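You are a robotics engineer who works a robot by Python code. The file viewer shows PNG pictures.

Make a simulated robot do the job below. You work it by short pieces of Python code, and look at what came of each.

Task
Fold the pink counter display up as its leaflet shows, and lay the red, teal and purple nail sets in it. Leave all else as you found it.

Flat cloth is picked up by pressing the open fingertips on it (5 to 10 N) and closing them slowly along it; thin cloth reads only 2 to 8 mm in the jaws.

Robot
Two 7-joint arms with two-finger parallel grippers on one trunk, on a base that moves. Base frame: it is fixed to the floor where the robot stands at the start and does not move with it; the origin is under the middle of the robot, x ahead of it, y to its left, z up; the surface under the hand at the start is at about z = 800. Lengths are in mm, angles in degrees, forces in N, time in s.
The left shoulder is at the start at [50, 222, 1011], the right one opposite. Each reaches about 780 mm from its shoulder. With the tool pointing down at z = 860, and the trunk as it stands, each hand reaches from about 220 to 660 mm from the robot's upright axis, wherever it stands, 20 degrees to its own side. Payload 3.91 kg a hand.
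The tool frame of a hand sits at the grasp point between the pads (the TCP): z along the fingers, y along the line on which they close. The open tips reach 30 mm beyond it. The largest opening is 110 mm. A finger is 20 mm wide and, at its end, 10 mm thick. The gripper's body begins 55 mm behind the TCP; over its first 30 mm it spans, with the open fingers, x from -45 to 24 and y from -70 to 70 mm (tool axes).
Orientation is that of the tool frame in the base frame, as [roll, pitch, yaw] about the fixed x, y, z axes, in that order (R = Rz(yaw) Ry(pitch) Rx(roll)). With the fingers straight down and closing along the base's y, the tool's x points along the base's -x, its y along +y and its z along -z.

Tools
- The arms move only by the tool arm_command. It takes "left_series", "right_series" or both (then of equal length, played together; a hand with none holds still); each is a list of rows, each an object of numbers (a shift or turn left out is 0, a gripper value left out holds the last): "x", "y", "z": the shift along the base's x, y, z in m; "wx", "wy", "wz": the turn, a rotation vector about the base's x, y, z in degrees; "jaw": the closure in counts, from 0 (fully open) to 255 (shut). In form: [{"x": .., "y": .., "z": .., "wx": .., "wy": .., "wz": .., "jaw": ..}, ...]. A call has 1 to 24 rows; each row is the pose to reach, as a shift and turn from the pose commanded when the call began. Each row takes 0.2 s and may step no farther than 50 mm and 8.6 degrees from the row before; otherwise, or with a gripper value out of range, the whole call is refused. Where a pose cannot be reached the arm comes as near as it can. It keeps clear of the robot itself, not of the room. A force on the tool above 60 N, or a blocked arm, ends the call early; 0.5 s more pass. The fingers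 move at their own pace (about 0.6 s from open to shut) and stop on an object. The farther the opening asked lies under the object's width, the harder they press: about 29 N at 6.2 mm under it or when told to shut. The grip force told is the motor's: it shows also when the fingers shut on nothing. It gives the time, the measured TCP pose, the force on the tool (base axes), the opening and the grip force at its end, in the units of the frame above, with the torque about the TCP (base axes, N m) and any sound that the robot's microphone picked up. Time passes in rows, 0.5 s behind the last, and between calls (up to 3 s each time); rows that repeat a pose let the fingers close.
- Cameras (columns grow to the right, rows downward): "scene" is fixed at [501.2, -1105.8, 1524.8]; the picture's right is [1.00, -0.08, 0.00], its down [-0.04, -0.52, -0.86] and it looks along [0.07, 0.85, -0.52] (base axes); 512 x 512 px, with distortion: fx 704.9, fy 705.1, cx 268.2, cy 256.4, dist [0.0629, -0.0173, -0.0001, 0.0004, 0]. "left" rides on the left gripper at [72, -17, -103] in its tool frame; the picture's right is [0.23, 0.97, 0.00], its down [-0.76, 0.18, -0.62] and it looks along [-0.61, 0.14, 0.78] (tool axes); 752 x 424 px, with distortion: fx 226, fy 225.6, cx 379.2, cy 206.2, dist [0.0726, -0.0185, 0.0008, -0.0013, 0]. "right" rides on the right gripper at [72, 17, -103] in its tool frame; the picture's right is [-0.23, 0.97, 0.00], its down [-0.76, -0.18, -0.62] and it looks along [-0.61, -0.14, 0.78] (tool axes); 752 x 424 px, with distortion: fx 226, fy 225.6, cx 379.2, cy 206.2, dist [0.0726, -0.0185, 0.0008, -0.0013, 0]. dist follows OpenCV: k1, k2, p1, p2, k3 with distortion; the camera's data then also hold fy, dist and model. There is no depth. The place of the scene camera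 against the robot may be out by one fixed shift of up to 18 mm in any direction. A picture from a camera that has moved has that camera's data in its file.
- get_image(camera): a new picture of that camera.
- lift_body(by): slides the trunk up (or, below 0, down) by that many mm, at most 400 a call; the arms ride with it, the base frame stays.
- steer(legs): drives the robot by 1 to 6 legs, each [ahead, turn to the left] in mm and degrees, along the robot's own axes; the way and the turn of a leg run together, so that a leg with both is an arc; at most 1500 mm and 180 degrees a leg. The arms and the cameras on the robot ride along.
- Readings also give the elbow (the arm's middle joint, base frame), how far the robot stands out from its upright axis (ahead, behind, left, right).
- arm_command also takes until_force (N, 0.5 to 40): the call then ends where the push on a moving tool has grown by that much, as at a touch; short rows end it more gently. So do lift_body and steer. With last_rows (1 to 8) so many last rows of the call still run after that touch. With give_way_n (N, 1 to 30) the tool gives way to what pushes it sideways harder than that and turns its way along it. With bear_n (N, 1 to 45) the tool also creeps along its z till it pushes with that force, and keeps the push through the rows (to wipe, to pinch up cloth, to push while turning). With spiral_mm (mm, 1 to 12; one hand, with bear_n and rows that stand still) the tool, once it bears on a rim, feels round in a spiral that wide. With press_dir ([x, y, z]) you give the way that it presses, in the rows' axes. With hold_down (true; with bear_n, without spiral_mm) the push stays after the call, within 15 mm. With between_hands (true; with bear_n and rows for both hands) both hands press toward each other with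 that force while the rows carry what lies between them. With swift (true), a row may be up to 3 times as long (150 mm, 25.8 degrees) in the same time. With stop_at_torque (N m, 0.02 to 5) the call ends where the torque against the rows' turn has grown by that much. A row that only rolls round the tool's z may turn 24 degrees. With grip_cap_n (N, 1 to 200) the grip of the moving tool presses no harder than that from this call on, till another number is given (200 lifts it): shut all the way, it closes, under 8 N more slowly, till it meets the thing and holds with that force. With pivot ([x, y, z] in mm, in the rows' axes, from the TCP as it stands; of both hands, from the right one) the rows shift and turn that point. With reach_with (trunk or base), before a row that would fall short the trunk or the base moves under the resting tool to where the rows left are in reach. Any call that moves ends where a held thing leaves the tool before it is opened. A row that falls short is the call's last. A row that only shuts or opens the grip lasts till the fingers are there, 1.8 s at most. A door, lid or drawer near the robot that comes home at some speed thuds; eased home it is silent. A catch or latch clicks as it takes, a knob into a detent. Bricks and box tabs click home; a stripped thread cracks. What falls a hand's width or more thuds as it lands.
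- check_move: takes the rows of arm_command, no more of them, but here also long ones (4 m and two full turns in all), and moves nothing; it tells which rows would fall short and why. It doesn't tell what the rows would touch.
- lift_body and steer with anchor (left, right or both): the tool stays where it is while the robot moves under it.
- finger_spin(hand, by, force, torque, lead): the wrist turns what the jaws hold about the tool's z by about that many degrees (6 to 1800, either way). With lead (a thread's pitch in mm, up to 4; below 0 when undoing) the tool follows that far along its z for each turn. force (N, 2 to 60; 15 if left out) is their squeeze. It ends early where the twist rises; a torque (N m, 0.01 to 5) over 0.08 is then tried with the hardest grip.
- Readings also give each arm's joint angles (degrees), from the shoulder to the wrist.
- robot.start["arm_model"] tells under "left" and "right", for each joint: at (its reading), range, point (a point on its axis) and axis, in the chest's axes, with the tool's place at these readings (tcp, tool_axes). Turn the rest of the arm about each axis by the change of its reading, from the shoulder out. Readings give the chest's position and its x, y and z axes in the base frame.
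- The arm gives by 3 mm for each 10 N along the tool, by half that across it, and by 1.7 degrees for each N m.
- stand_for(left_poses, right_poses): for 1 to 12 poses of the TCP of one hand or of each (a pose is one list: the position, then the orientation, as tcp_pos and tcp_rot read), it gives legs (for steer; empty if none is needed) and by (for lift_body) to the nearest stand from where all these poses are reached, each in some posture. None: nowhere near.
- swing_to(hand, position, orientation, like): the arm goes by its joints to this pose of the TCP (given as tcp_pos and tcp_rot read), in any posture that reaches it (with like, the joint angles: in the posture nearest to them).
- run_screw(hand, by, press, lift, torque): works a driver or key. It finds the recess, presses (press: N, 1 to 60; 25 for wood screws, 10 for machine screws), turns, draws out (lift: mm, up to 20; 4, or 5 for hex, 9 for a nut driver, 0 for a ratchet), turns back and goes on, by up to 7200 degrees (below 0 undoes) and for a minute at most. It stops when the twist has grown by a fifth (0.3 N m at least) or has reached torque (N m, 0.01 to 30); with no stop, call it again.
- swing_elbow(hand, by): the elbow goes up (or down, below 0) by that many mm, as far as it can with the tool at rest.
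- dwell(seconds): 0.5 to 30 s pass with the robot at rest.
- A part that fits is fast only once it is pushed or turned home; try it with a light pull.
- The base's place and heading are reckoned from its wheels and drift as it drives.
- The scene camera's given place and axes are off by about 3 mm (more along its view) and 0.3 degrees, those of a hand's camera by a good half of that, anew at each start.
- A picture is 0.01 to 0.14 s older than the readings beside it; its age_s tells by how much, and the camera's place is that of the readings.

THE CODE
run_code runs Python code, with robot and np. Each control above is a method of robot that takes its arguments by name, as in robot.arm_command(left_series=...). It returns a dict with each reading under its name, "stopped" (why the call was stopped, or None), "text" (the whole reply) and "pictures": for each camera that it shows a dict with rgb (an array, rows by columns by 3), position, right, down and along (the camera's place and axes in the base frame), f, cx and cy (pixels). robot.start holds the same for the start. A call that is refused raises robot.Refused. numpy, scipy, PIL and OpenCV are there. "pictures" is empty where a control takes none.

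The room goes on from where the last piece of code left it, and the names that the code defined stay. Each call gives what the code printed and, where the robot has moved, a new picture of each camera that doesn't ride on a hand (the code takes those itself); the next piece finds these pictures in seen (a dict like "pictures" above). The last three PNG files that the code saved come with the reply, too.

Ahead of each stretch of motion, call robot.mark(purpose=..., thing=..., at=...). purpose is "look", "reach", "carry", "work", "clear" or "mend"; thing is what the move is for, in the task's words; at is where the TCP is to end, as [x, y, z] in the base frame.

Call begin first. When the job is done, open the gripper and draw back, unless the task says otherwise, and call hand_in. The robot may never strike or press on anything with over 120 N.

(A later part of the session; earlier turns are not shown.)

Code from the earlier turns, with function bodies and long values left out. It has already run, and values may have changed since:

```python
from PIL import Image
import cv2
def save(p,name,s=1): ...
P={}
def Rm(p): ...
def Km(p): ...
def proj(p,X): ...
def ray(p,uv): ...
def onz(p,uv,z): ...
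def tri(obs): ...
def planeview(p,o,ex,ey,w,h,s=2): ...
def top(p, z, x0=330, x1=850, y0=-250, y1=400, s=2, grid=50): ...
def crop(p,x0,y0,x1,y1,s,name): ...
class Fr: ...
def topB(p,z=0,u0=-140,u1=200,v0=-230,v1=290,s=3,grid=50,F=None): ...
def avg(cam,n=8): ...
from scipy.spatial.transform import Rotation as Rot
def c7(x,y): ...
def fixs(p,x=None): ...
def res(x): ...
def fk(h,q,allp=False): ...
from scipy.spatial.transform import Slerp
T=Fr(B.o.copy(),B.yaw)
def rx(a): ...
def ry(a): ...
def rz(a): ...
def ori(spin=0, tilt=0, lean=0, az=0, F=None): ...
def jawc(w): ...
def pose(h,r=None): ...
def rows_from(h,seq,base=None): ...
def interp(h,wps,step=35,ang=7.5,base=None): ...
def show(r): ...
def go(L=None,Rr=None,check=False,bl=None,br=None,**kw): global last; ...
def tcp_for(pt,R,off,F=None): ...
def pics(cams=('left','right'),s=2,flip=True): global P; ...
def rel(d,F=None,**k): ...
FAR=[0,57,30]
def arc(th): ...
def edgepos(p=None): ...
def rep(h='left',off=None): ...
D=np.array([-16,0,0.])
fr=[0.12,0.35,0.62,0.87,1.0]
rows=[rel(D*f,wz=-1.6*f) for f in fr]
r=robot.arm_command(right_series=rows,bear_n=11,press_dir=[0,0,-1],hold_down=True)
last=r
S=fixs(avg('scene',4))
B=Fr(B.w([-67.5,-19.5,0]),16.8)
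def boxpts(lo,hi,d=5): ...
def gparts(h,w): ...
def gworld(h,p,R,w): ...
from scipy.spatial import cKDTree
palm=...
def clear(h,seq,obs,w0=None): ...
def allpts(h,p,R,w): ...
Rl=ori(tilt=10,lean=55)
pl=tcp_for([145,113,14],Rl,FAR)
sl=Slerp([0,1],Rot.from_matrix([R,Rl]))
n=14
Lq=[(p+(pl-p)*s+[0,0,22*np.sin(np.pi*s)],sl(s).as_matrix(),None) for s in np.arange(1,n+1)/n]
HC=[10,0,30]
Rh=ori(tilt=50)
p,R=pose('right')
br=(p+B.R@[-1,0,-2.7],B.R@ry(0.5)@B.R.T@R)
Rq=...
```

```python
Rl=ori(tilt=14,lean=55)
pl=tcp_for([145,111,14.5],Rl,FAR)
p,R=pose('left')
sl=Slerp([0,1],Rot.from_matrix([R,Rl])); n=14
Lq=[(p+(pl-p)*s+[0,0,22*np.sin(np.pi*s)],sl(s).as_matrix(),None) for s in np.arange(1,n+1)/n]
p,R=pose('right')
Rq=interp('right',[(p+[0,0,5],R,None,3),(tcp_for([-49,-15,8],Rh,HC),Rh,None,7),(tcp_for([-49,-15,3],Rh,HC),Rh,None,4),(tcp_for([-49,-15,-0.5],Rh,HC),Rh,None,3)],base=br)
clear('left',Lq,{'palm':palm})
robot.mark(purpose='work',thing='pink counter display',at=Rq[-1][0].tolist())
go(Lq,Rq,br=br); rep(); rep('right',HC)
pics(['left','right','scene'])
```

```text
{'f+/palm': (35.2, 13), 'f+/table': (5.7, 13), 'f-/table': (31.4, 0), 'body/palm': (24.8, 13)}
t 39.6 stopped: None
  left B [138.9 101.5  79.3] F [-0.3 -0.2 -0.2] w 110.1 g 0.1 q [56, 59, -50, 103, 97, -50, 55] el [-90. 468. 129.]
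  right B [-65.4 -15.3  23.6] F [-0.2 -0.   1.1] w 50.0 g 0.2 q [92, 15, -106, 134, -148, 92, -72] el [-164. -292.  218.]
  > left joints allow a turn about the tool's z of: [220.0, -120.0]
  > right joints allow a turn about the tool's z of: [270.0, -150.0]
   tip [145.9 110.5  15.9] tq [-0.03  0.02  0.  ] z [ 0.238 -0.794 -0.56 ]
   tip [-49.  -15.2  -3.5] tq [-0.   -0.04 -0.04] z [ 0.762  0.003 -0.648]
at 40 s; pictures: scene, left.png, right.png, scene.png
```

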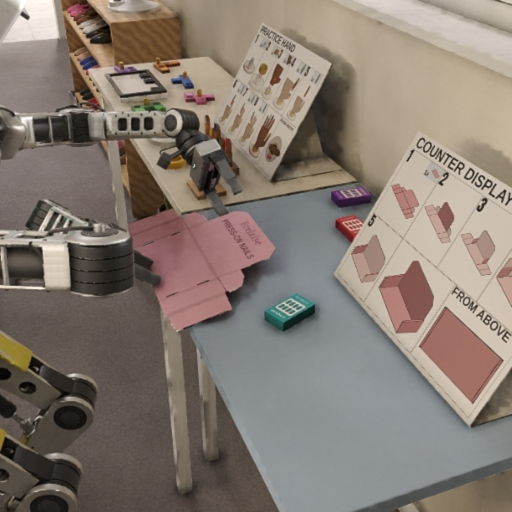

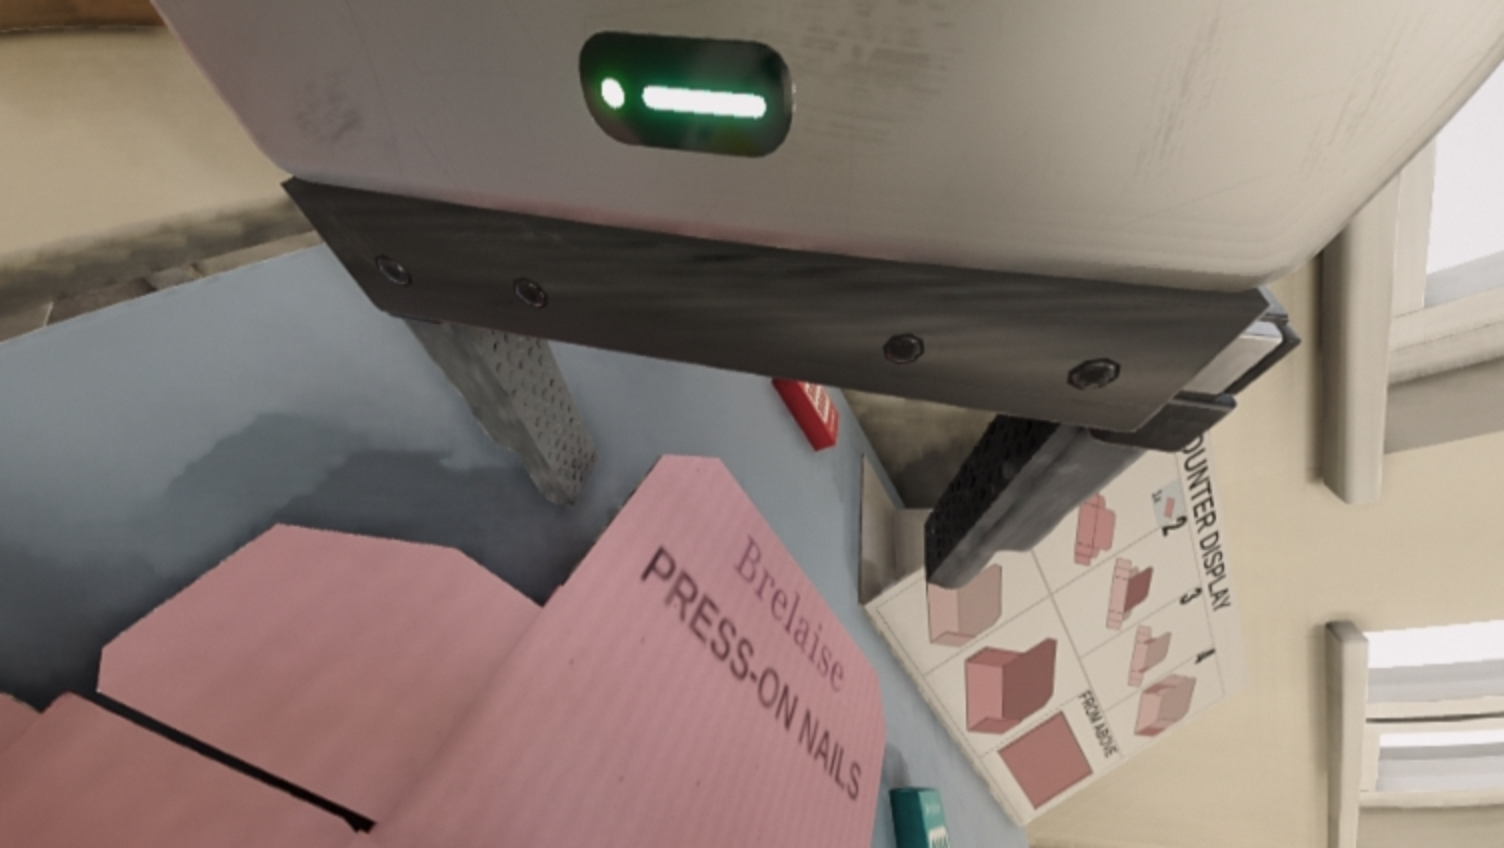

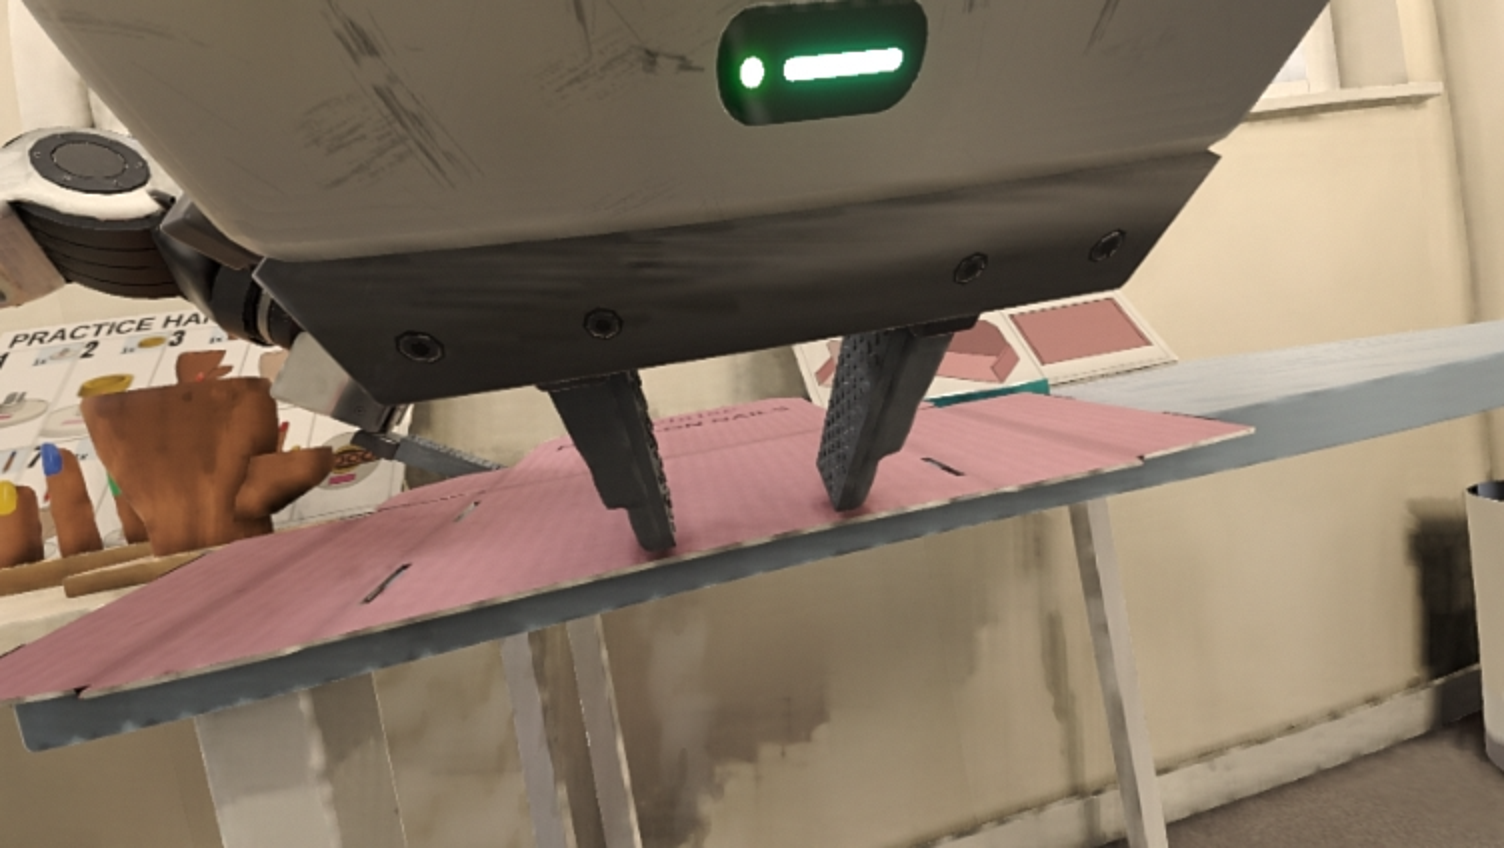

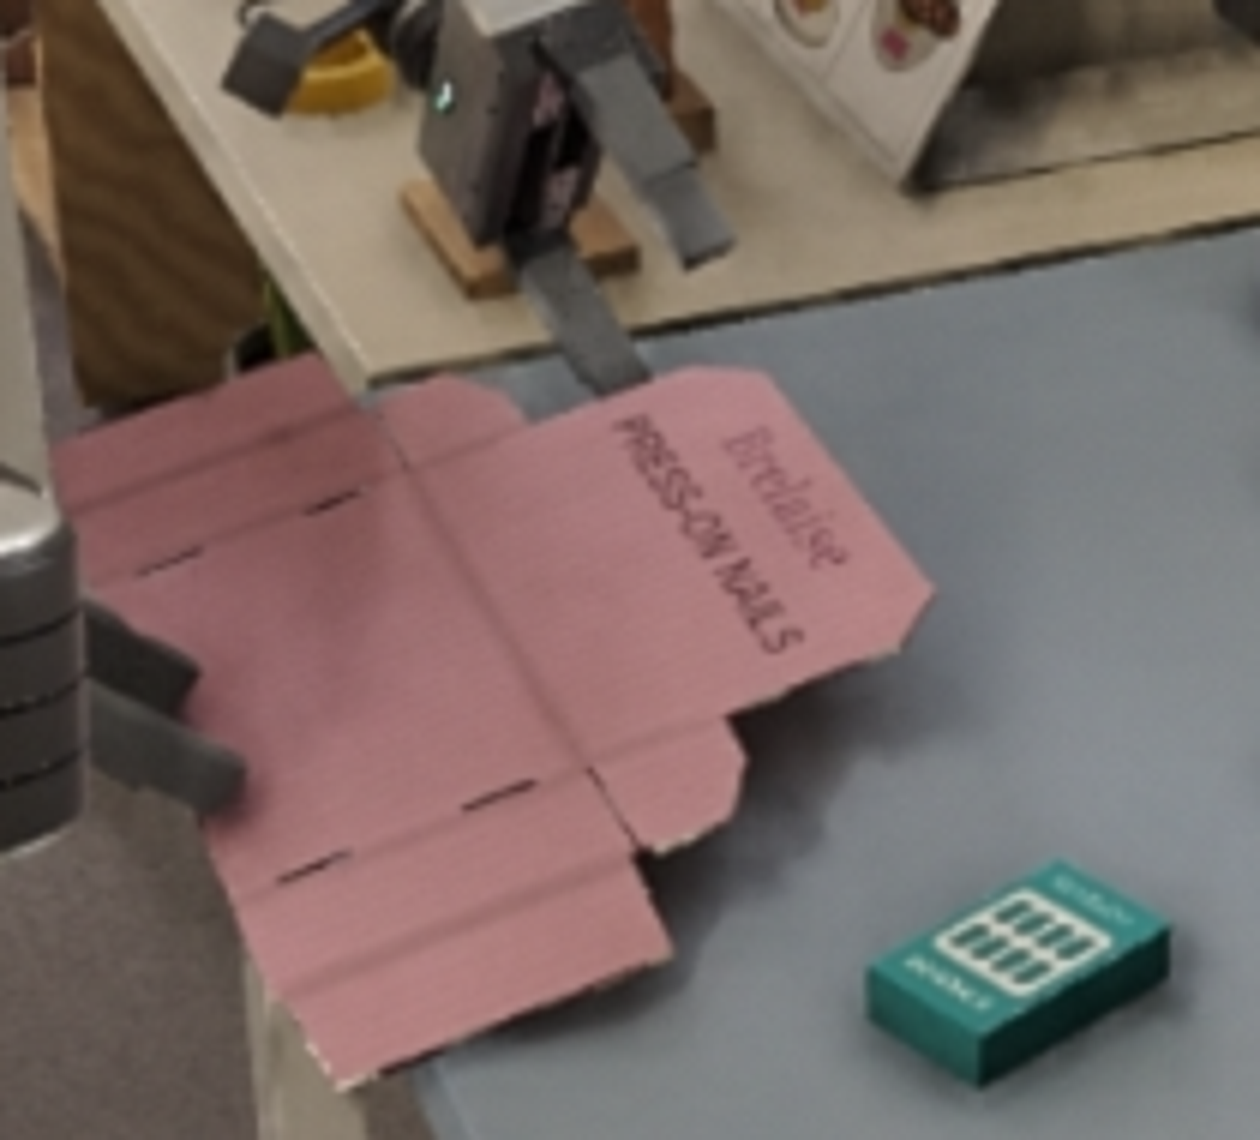

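```python
def hf(x,y): return (751-((x+.5)/2-.5),423-((y+.5)/2-.5))
def sc(x,y): return ((x+.5)/6-.5+120,(y+.5)/6-.5+150)
for a,b in [((663,455),(690,367)),((719,458),(763,375)),((543,607),(528,425))]:
    X,e=tri([(P['left'],hf(*a)),(P['scene'],sc(*b))]); print(B.l(X).round(1),e)
im=P['left']['rgb'][::-1,::-1][200:424,420:640]; Image.fromarray(np.rot90(im).copy()).resize((224*5,220*5),Image.BICUBIC).save('b.png')
```

```text
[158.9  99.2  39. ] [0.5, 0.2]
[178.9  78.3  42.8] [0.3, 0.1]
[ 99.4 100.3  27.1] [1.0, 0.2]
at 40 s; pictures: b.png
```

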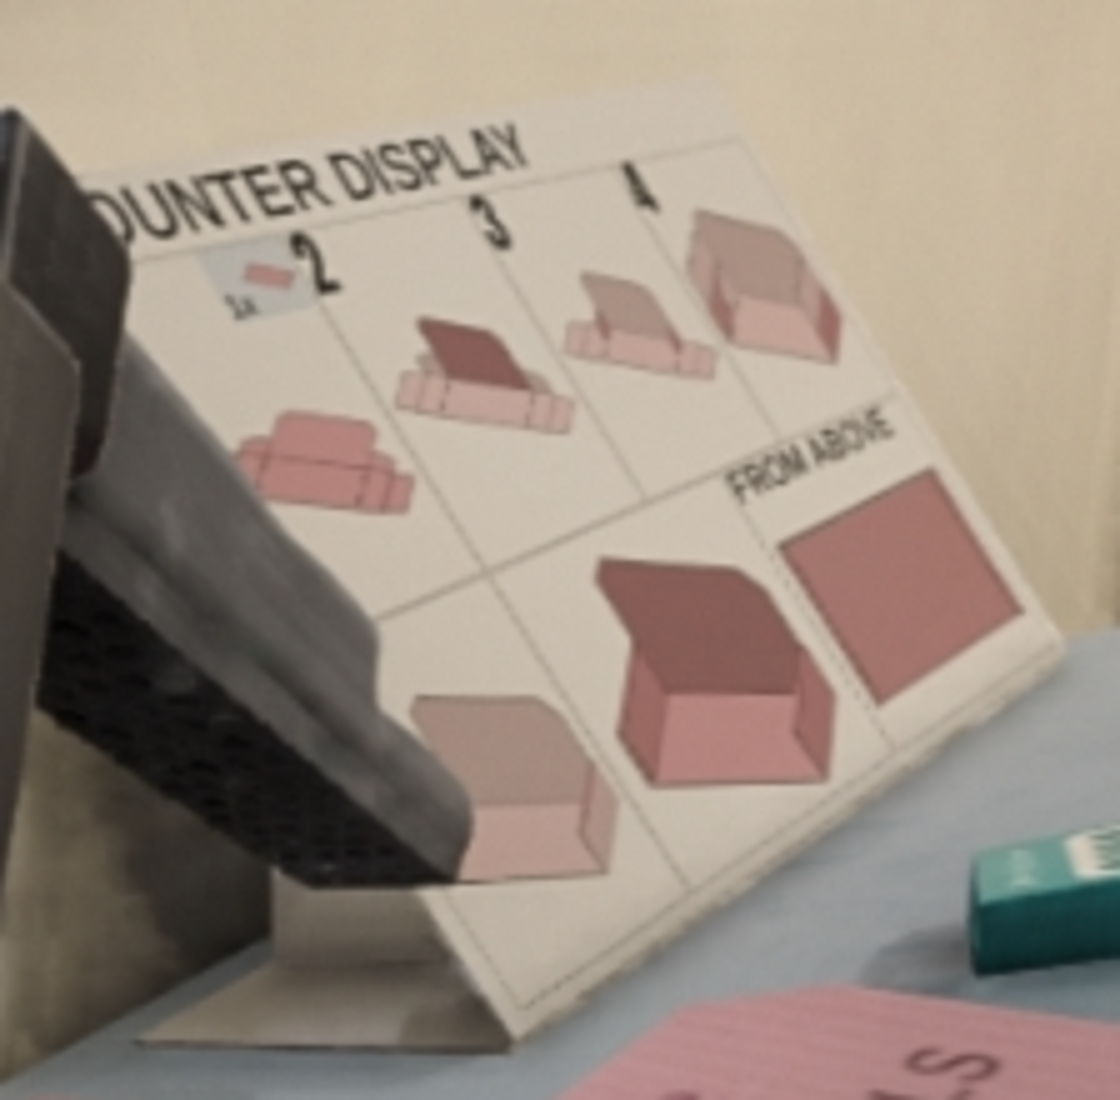

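```python
pl=tcp_for([146,82,14.5],Rl,FAR)
robot.mark(purpose='reach',thing='back panel of the pink counter display',at=pl.tolist())
Lq=interp('left',[(pl,Rl,None,4)])
p,R=pose('right')
Rq=interp('right',[(p,R,None,4),(tcp_for([-49,-15,2],Rh,HC),Rh,None,2),(tcp_for([-35,-14,11],Rh,HC),Rh,None,1),(tcp_for([5,-10,15],Rh,HC),Rh,None,3),(tcp_for([6,-10,3.5],Rh,HC),Rh,None,3)])
go(Lq,Rq); rep(); rep('right',HC)
p,R=pose('right')
robot.mark(purpose='work',thing='pink counter display',at=p.tolist())
r=robot.arm_command(right_series=[dict(z=0)]*3,bear_n=17,press_dir=[0,0,-1],hold_down=True); last=r; show(r); rep(); rep('right',HC)
pics(['left','right','scene'])
```

```text
t 43.1 stopped: None
  left B [137.1  74.8  79.8] F [ 0.9  0.1 -1.1] w 110.1 g 0.0 q [57, 55, -52, 104, 91, -49, 60] el [-81. 453. 121.]
  right B [-12.7  -9.9  33.3] F [-0.2 -0.8  3.8] w 50.0 g 0.0 q [94, 14, -104, 124, -145, 83, -78] el [-166. -293.  225.]
  > left joints allow a turn about the tool's z of: [230.0, -110.0]
  > right joints allow a turn about the tool's z of: [280.0, -140.0]
   tip [144.7  83.5  16.4] tq [ 0.02 -0.05 -0.02] z [ 0.249 -0.796 -0.552]
   tip [ 3.8 -9.7  6.3] tq [-0.02 -0.07 -0.03] z [ 0.764  0.005 -0.645]
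t 44.1 stopped: None
  left B [136.7  75.   79.4] F [ 0.2  0.6 -2.4] w 110.1 g 0.0 q [57, 55, -52, 104, 91, -49, 60] el [-81. 453. 121.]
  right B [-11.6  -9.3  28.4] F [ 0.4 -0.1 11.3] w 50.0 g 0.1 q [93, 14, -105, 124, -146, 83, -78] el [-163. -291.  222.]
  > left_mean force: [-0.32, 0.64, -2.1]
  > right_mean force: [-0.43, -0.48, 8.84]
  > right joints allow a turn about the tool's z of: [280.0, -140.0]
   tip [144.2  83.6  16. ] tq [-0.03 -0.01 -0.01] z [ 0.249 -0.796 -0.552]
   tip [ 5.2 -9.2  1.6] tq [-0.06 -0.16 -0.01] z [ 0.771  0.003 -0.637]
at 44 s; pictures: scene, left.png, right.png, scene.png
```

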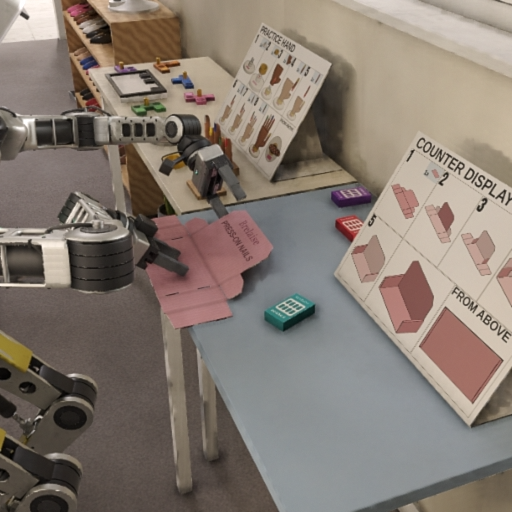

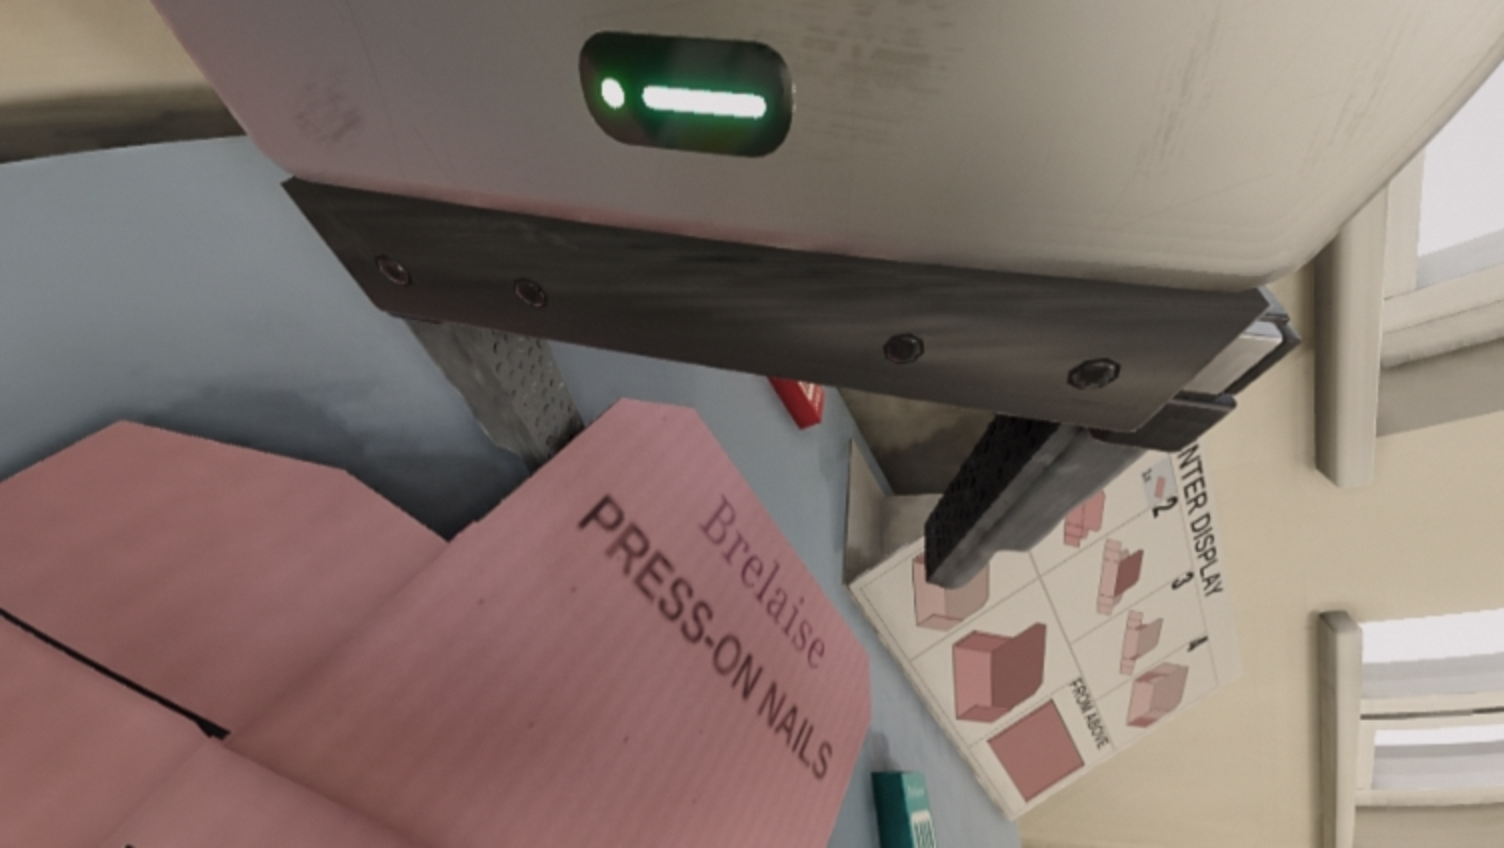

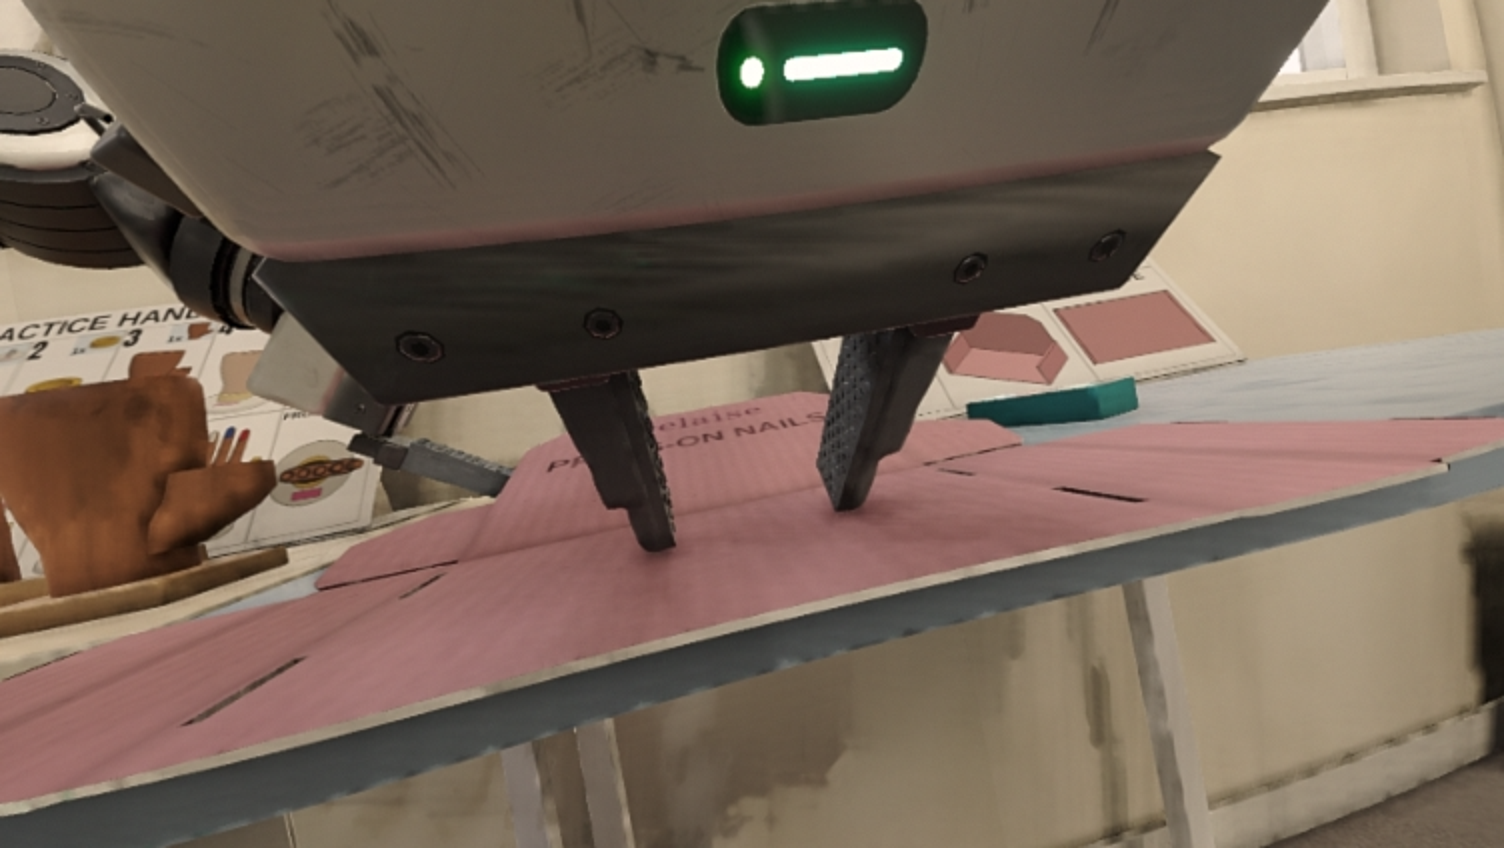

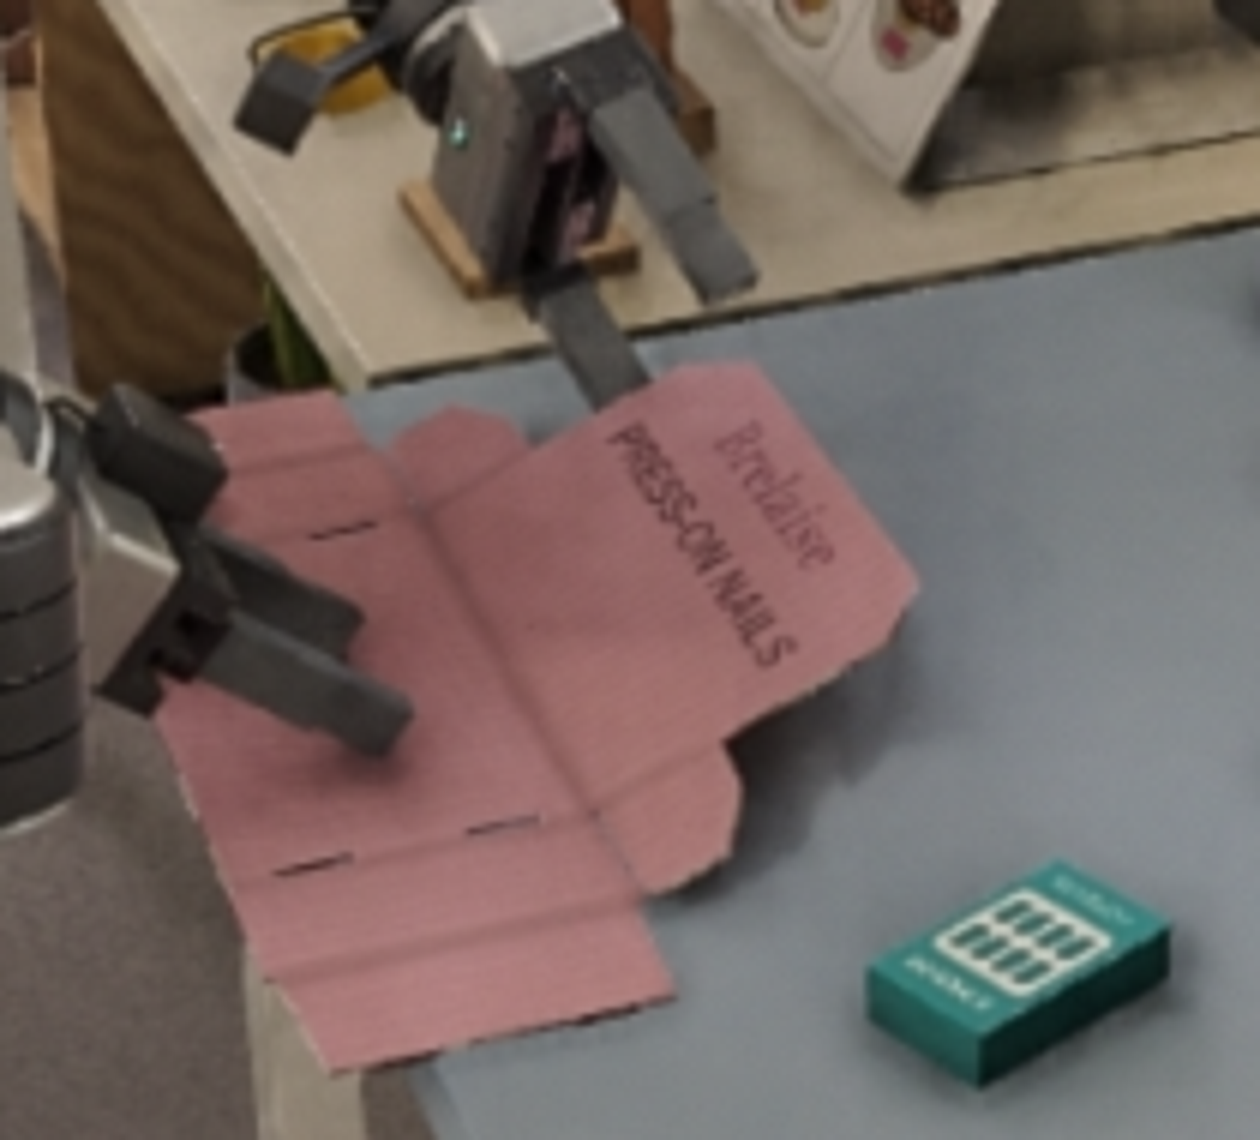

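```python
r=robot.get_image(camera='left'); print(r['text'][:300])
for a,b in [((622,398),(682,365)),((692,408),(753,362)),((447,541),(530,446))]:
    X,e=tri([(P['left'],hf(*a)),(P['scene'],sc(*b))]); print(B.l(X).round(1),e)
CP=[10,59,8]; rep('left',CP)
def barc(th,r=85,v=99.5): a=np.radians(th); return np.array([57+r*np.cos(a),v,1+r*np.sin(a)])
Lq=[(tcp_for(barc(t,min(85,79+(t-20)*0.2),97),Rl,CP),Rl,None) for t in [23,28,35,43,51,59,67,75,83,90,96,101,105,107,107,107]]
clear('left',Lq,{'palm':palm,'R':allpts('right',*pose('right'),50)})
go(Lq,check=True)
robot.mark(purpose='work',thing='back panel of the pink counter display',at=Lq[-1][0].tolist())
go(Lq); rep('left',CP); rep('right',HC)
pics(['left','right','scene'])
```

```text
taken
[156.2  99.6  40.1] [0.4, 0.1]
[175.3  79.2  47.5] [0.5, 0.2]
[ 99.8 102.3  17.4] [2.5, 0.5]
   tip [129.1 100.2  25.1] tq [-0.03 -0.01 -0.01] z [ 0.249 -0.796 -0.552]
{'f+/table': (14.1, 0)}
every row is in reach
t 47.4 stopped: None
  left B [ 41.1  71.5 135.4] F [ 1.   1.1 -0.7] w 110.1 g 0.1 q [60, 63, -49, 126, 86, -53, 82] el [-97. 481. 151.]
  right B [-11.4  -9.1  28. ] F [-0.4 -0.5 16.8] w 50.0 g 0.0 q [93, 14, -105, 124, -147, 83, -77] el [-165. -290.  219.]
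  > left_mean force: [1.59, 1.07, 0.39]
  > right_mean force: [0.58, -0.37, 17.05]
  > left joints allow a turn about the tool's z of: [250.0, -90.0]
   tip [33.4 97.2 81.3] tq [ 0.03 -0.11 -0.03] z [ 0.24  -0.794 -0.558]
   tip [ 5.6 -9.   1.3] tq [-0.12 -0.3  -0.03] z [ 0.777  0.003 -0.629]
at 47 s; pictures: scene, left.png, right.png, scene.png
```

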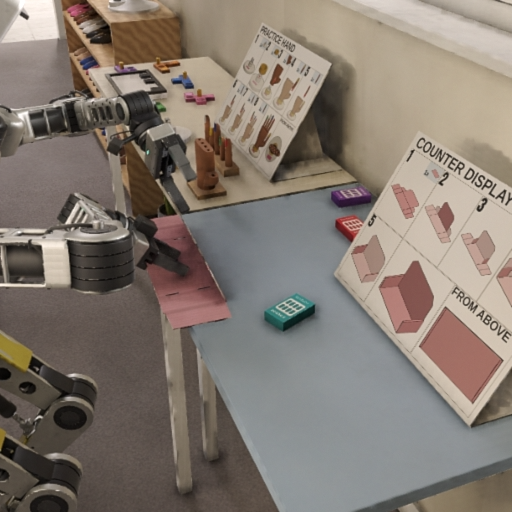

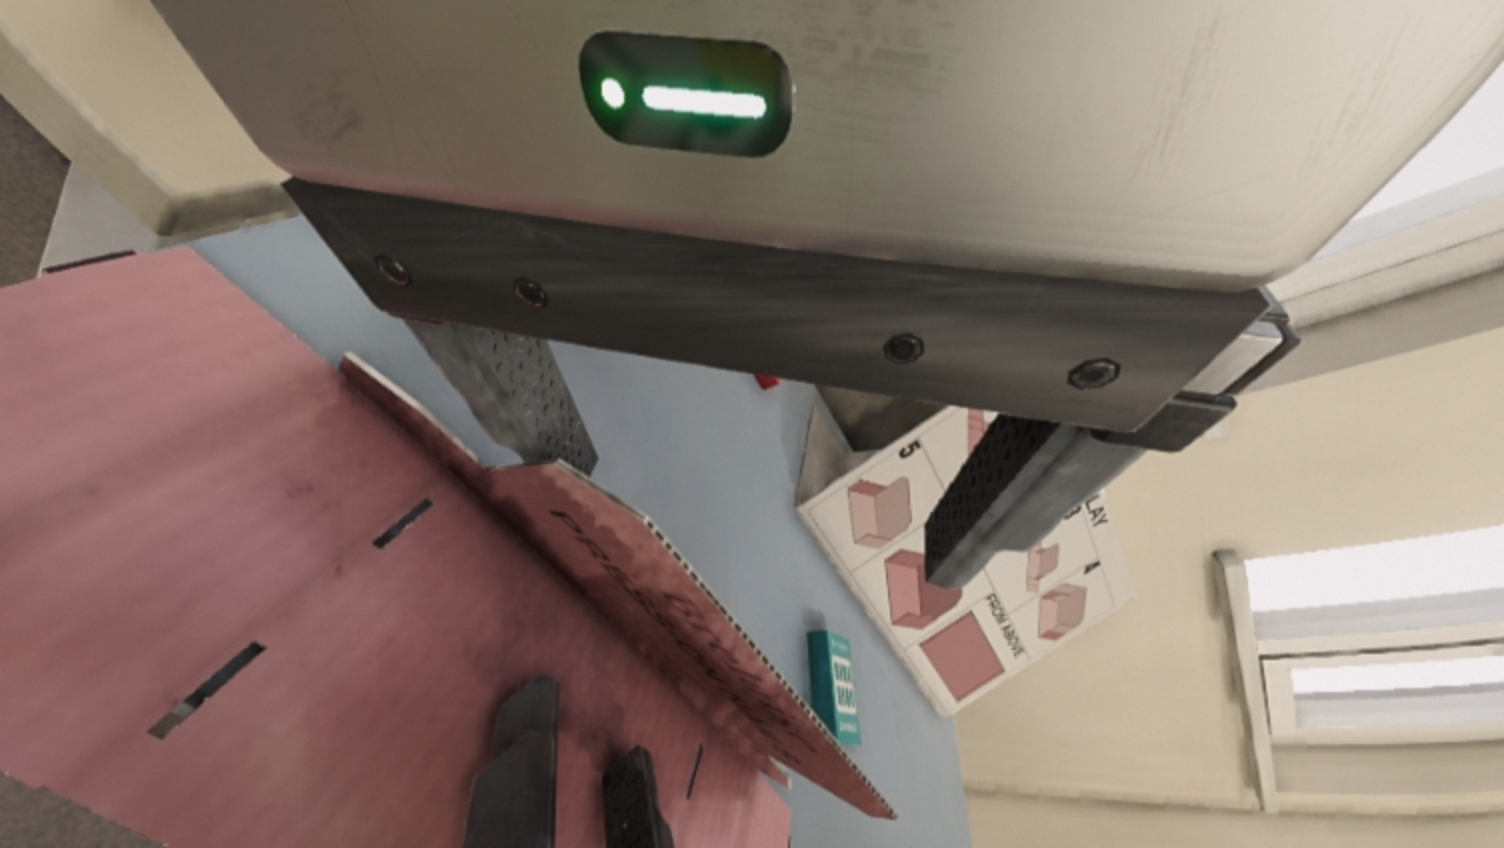

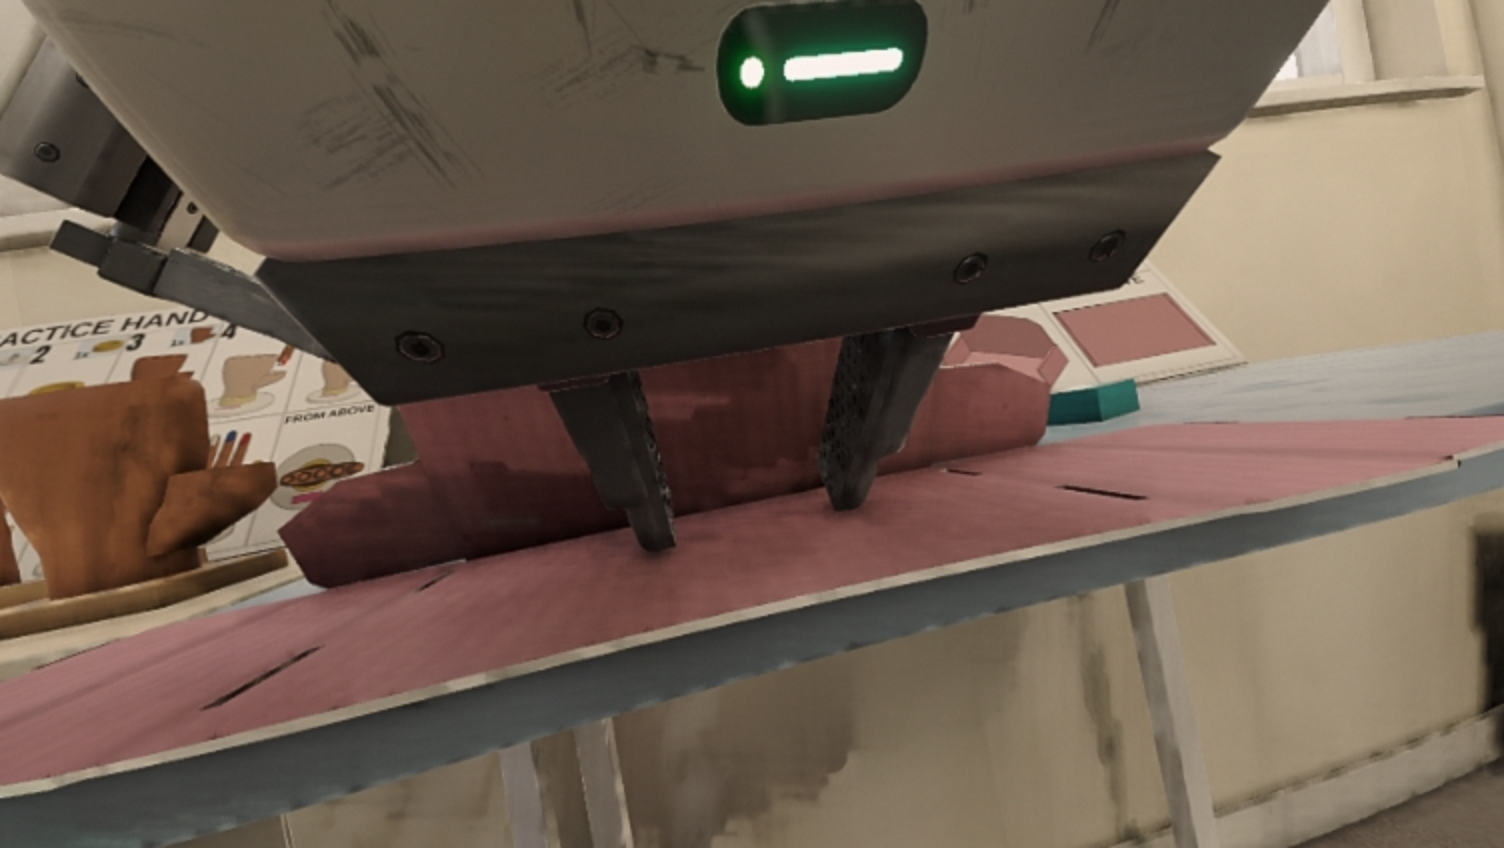

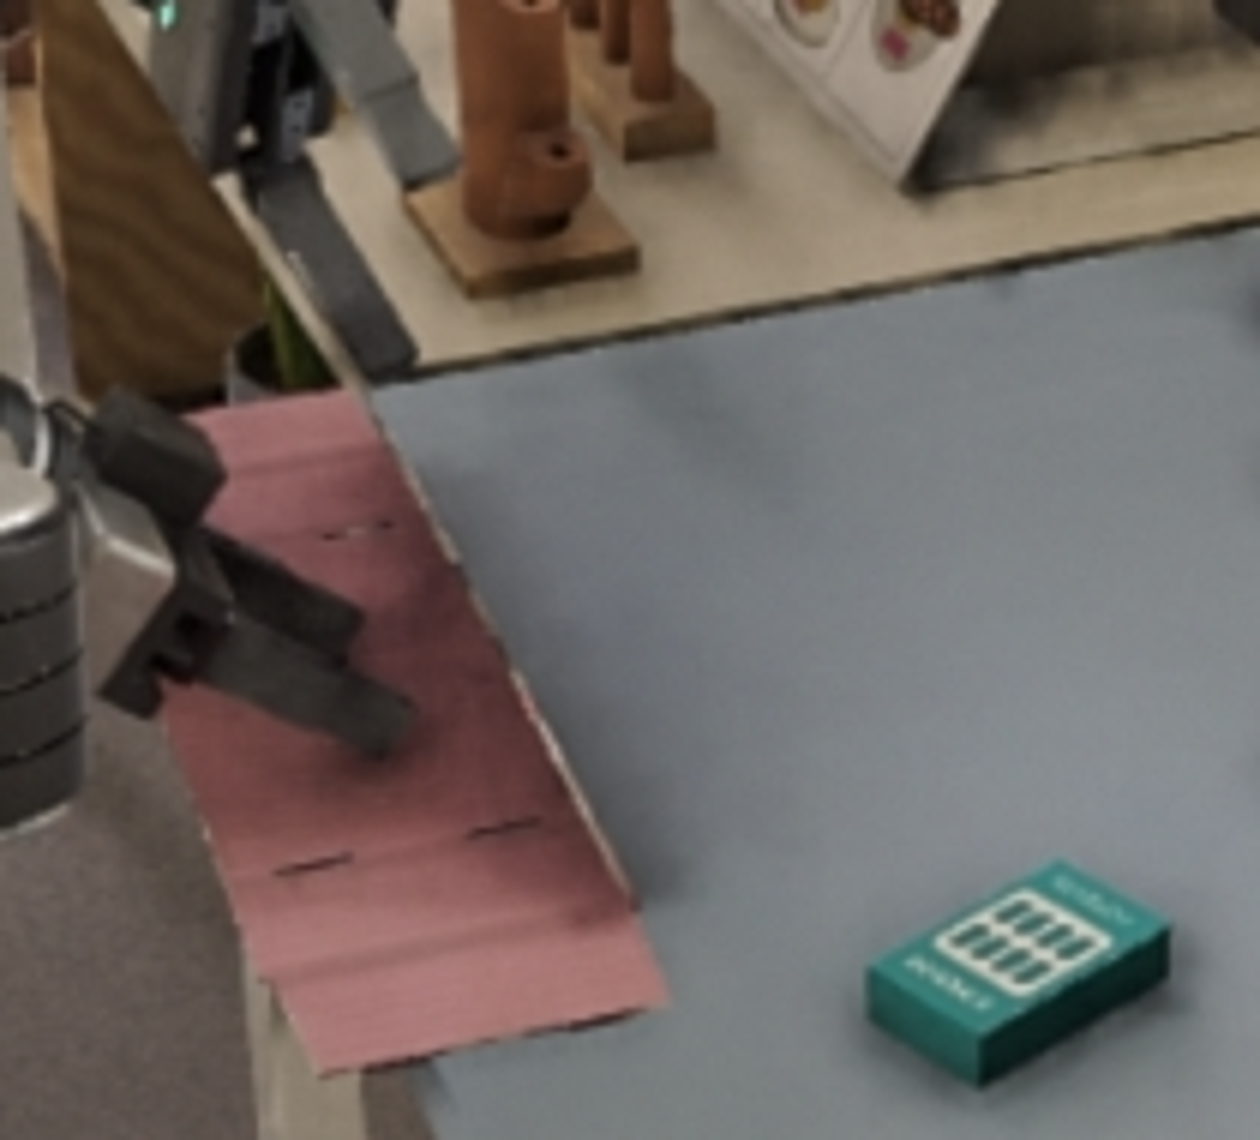

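```python
def blank(back=0,eL=0,eR=0,wL=0,wR=0,iL=0,iR=0,sL=None,sR=None,F=None):
    F=F or B; polys={}
    polys['floor']=np.array([[-57,-101,1],[57,-101,1],[57,101,1],[-57,101,1.]])
    Rb=ry(-back); hb=np.array([57.3,0,1])
    polys['back']=np.array([[0,-99.5,0],[106,-99.5,0],[126,-79,0],[126,79,0],[106,99.5,0],[0,99.5,0.]])@Rb.T+hb
    for s,e,w,i,st,n in [(1,eL,wL,iL,sL,'L'),(-1,eR,wR,iR,sR,'R')]:
        ear=np.array([[1,0,0],[1,47,0],[6,52,0],[28,52,0],[43,27,0],[43,0,0.]])@rx(e).T+[0,99.5,0]
        polys['ear'+n]=(ear*[1,s,1])@Rb.T+hb
        st=i/2 if st is None else st
        h0=np.array([0,101.3,1.]); h1=h0+rx(w)@[0,47.7,0]; h2=h1+rx(w+st)@[0,4.5,0]; h3=h2+rx(w+i)@[0,46.5,0]
        U=np.array([1.,0,0])
        polys['out'+n]=np.array([h0-57*U,h0+56.5*U,h1+56.5*U,h1-57*U])*[1,s,1]
        polys['in'+n]=np.array([h2-54*U,h2+54*U,h3+52*U,h3-52*U])*[1,s,1]
        for k,u in enumerate((-30,30)):
            polys[f'slot{n}{k}']=np.array([[u-12,96,2],[u+12,96,2],[u+12,99,2],[u-12,99,2.]])*[1,s,1]
    return {k:F.w(v) for k,v in polys.items()}
def fill(poly,d=3):
    c=poly.mean(0); out=[]
    for a,b in zip(poly,np.roll(poly,-1,0)):
        n=int(np.linalg.norm(b-a)/d)+2; e=np.linspace(a,b,n); m=int(max(np.linalg.norm(a-c),np.linalg.norm(b-c))/d)+2
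        out+= [c+(e-c)*t for t in np.linspace(0,1,m)]
    return np.vstack(out)
def over(c,polys,name=None,p=None):
    p=p or P[c]
    if c=='scene':
        im=np.array(Image.fromarray(p['rgb'][170:340,120:330]).resize((1260,1020),Image.BICUBIC)); f=lambda uv:(uv-[120,170]+.5)*6-.5
    else:
        im=np.array(Image.fromarray(p['rgb'][::-1,::-1]).resize((1504,848),Image.BICUBIC)); f=lambda uv:(np.array([751,423])-uv+.5)*2-.5
    for k,v in polys.items():
        for a,b in zip(v,np.roll(v,-1,0)):
            n=max(2,int(np.linalg.norm(b-a)/2.5))
            for q in f(proj(p,np.linspace(a,b,n))):
                if abs(q).max()<3000: cv2.circle(im,(int(round(q[0])),int(round(q[1]))),1,(0,255,0),-1)
    Image.fromarray(im).save(name or c+'.png')
TIP=[0,0,30]
Re=ori(tilt=10,lean=45)
p,R=pose('left')
Lq=interp('left',[(tcp_for(barc(85,85,98),Rl,CP),Rl,None,3),(tcp_for([84,108,76],Rl,CP),Rl,None,1),(tcp_for([95,118,85],Re,TIP),Re,0,2),(tcp_for([90,130,30],Re,TIP),Re,0,3)])
clear('left',Lq,{'palm':palm})
go(Lq,check=True)
robot.mark(purpose='reach',thing='left ear of the pink counter display',at=Lq[-1][0].tolist())
go(Lq); rep('left',TIP); rep('right',HC)
pics(['left','right','scene'])
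for c in P: over(c,blank(90))
```

```text
{'f+/table': (21.0, 8), 'f-/table': (29.1, 8), 'body/palm': (29.5, 8)}
every row is in reach
t 49.7 stopped: None
  left B [ 82.4 150.2  51.4] F [1.5 0.5 2.1] w 0.2 g 21.5 q [52, 71, -51, 114, 98, -54, 55] el [-129.  510.  151.]
  right B [-11.5  -9.1  28. ] F [ 0.1  0.4 17.1] w 50.0 g 0.1 q [93, 14, -106, 124, -147, 83, -77] el [-165. -290.  219.]
  > left joints allow a turn about the tool's z of: [220.0, -110.0]
   tip [ 87.8 129.2  30.6] tq [-0.01 -0.05  0.04] z [ 0.18  -0.697 -0.694]
   tip [ 5.5 -9.   1.3] tq [-0.12 -0.3   0.03] z [ 0.777  0.003 -0.629]
at 50 s; pictures: scene, scene.png, left.png, right.png
```

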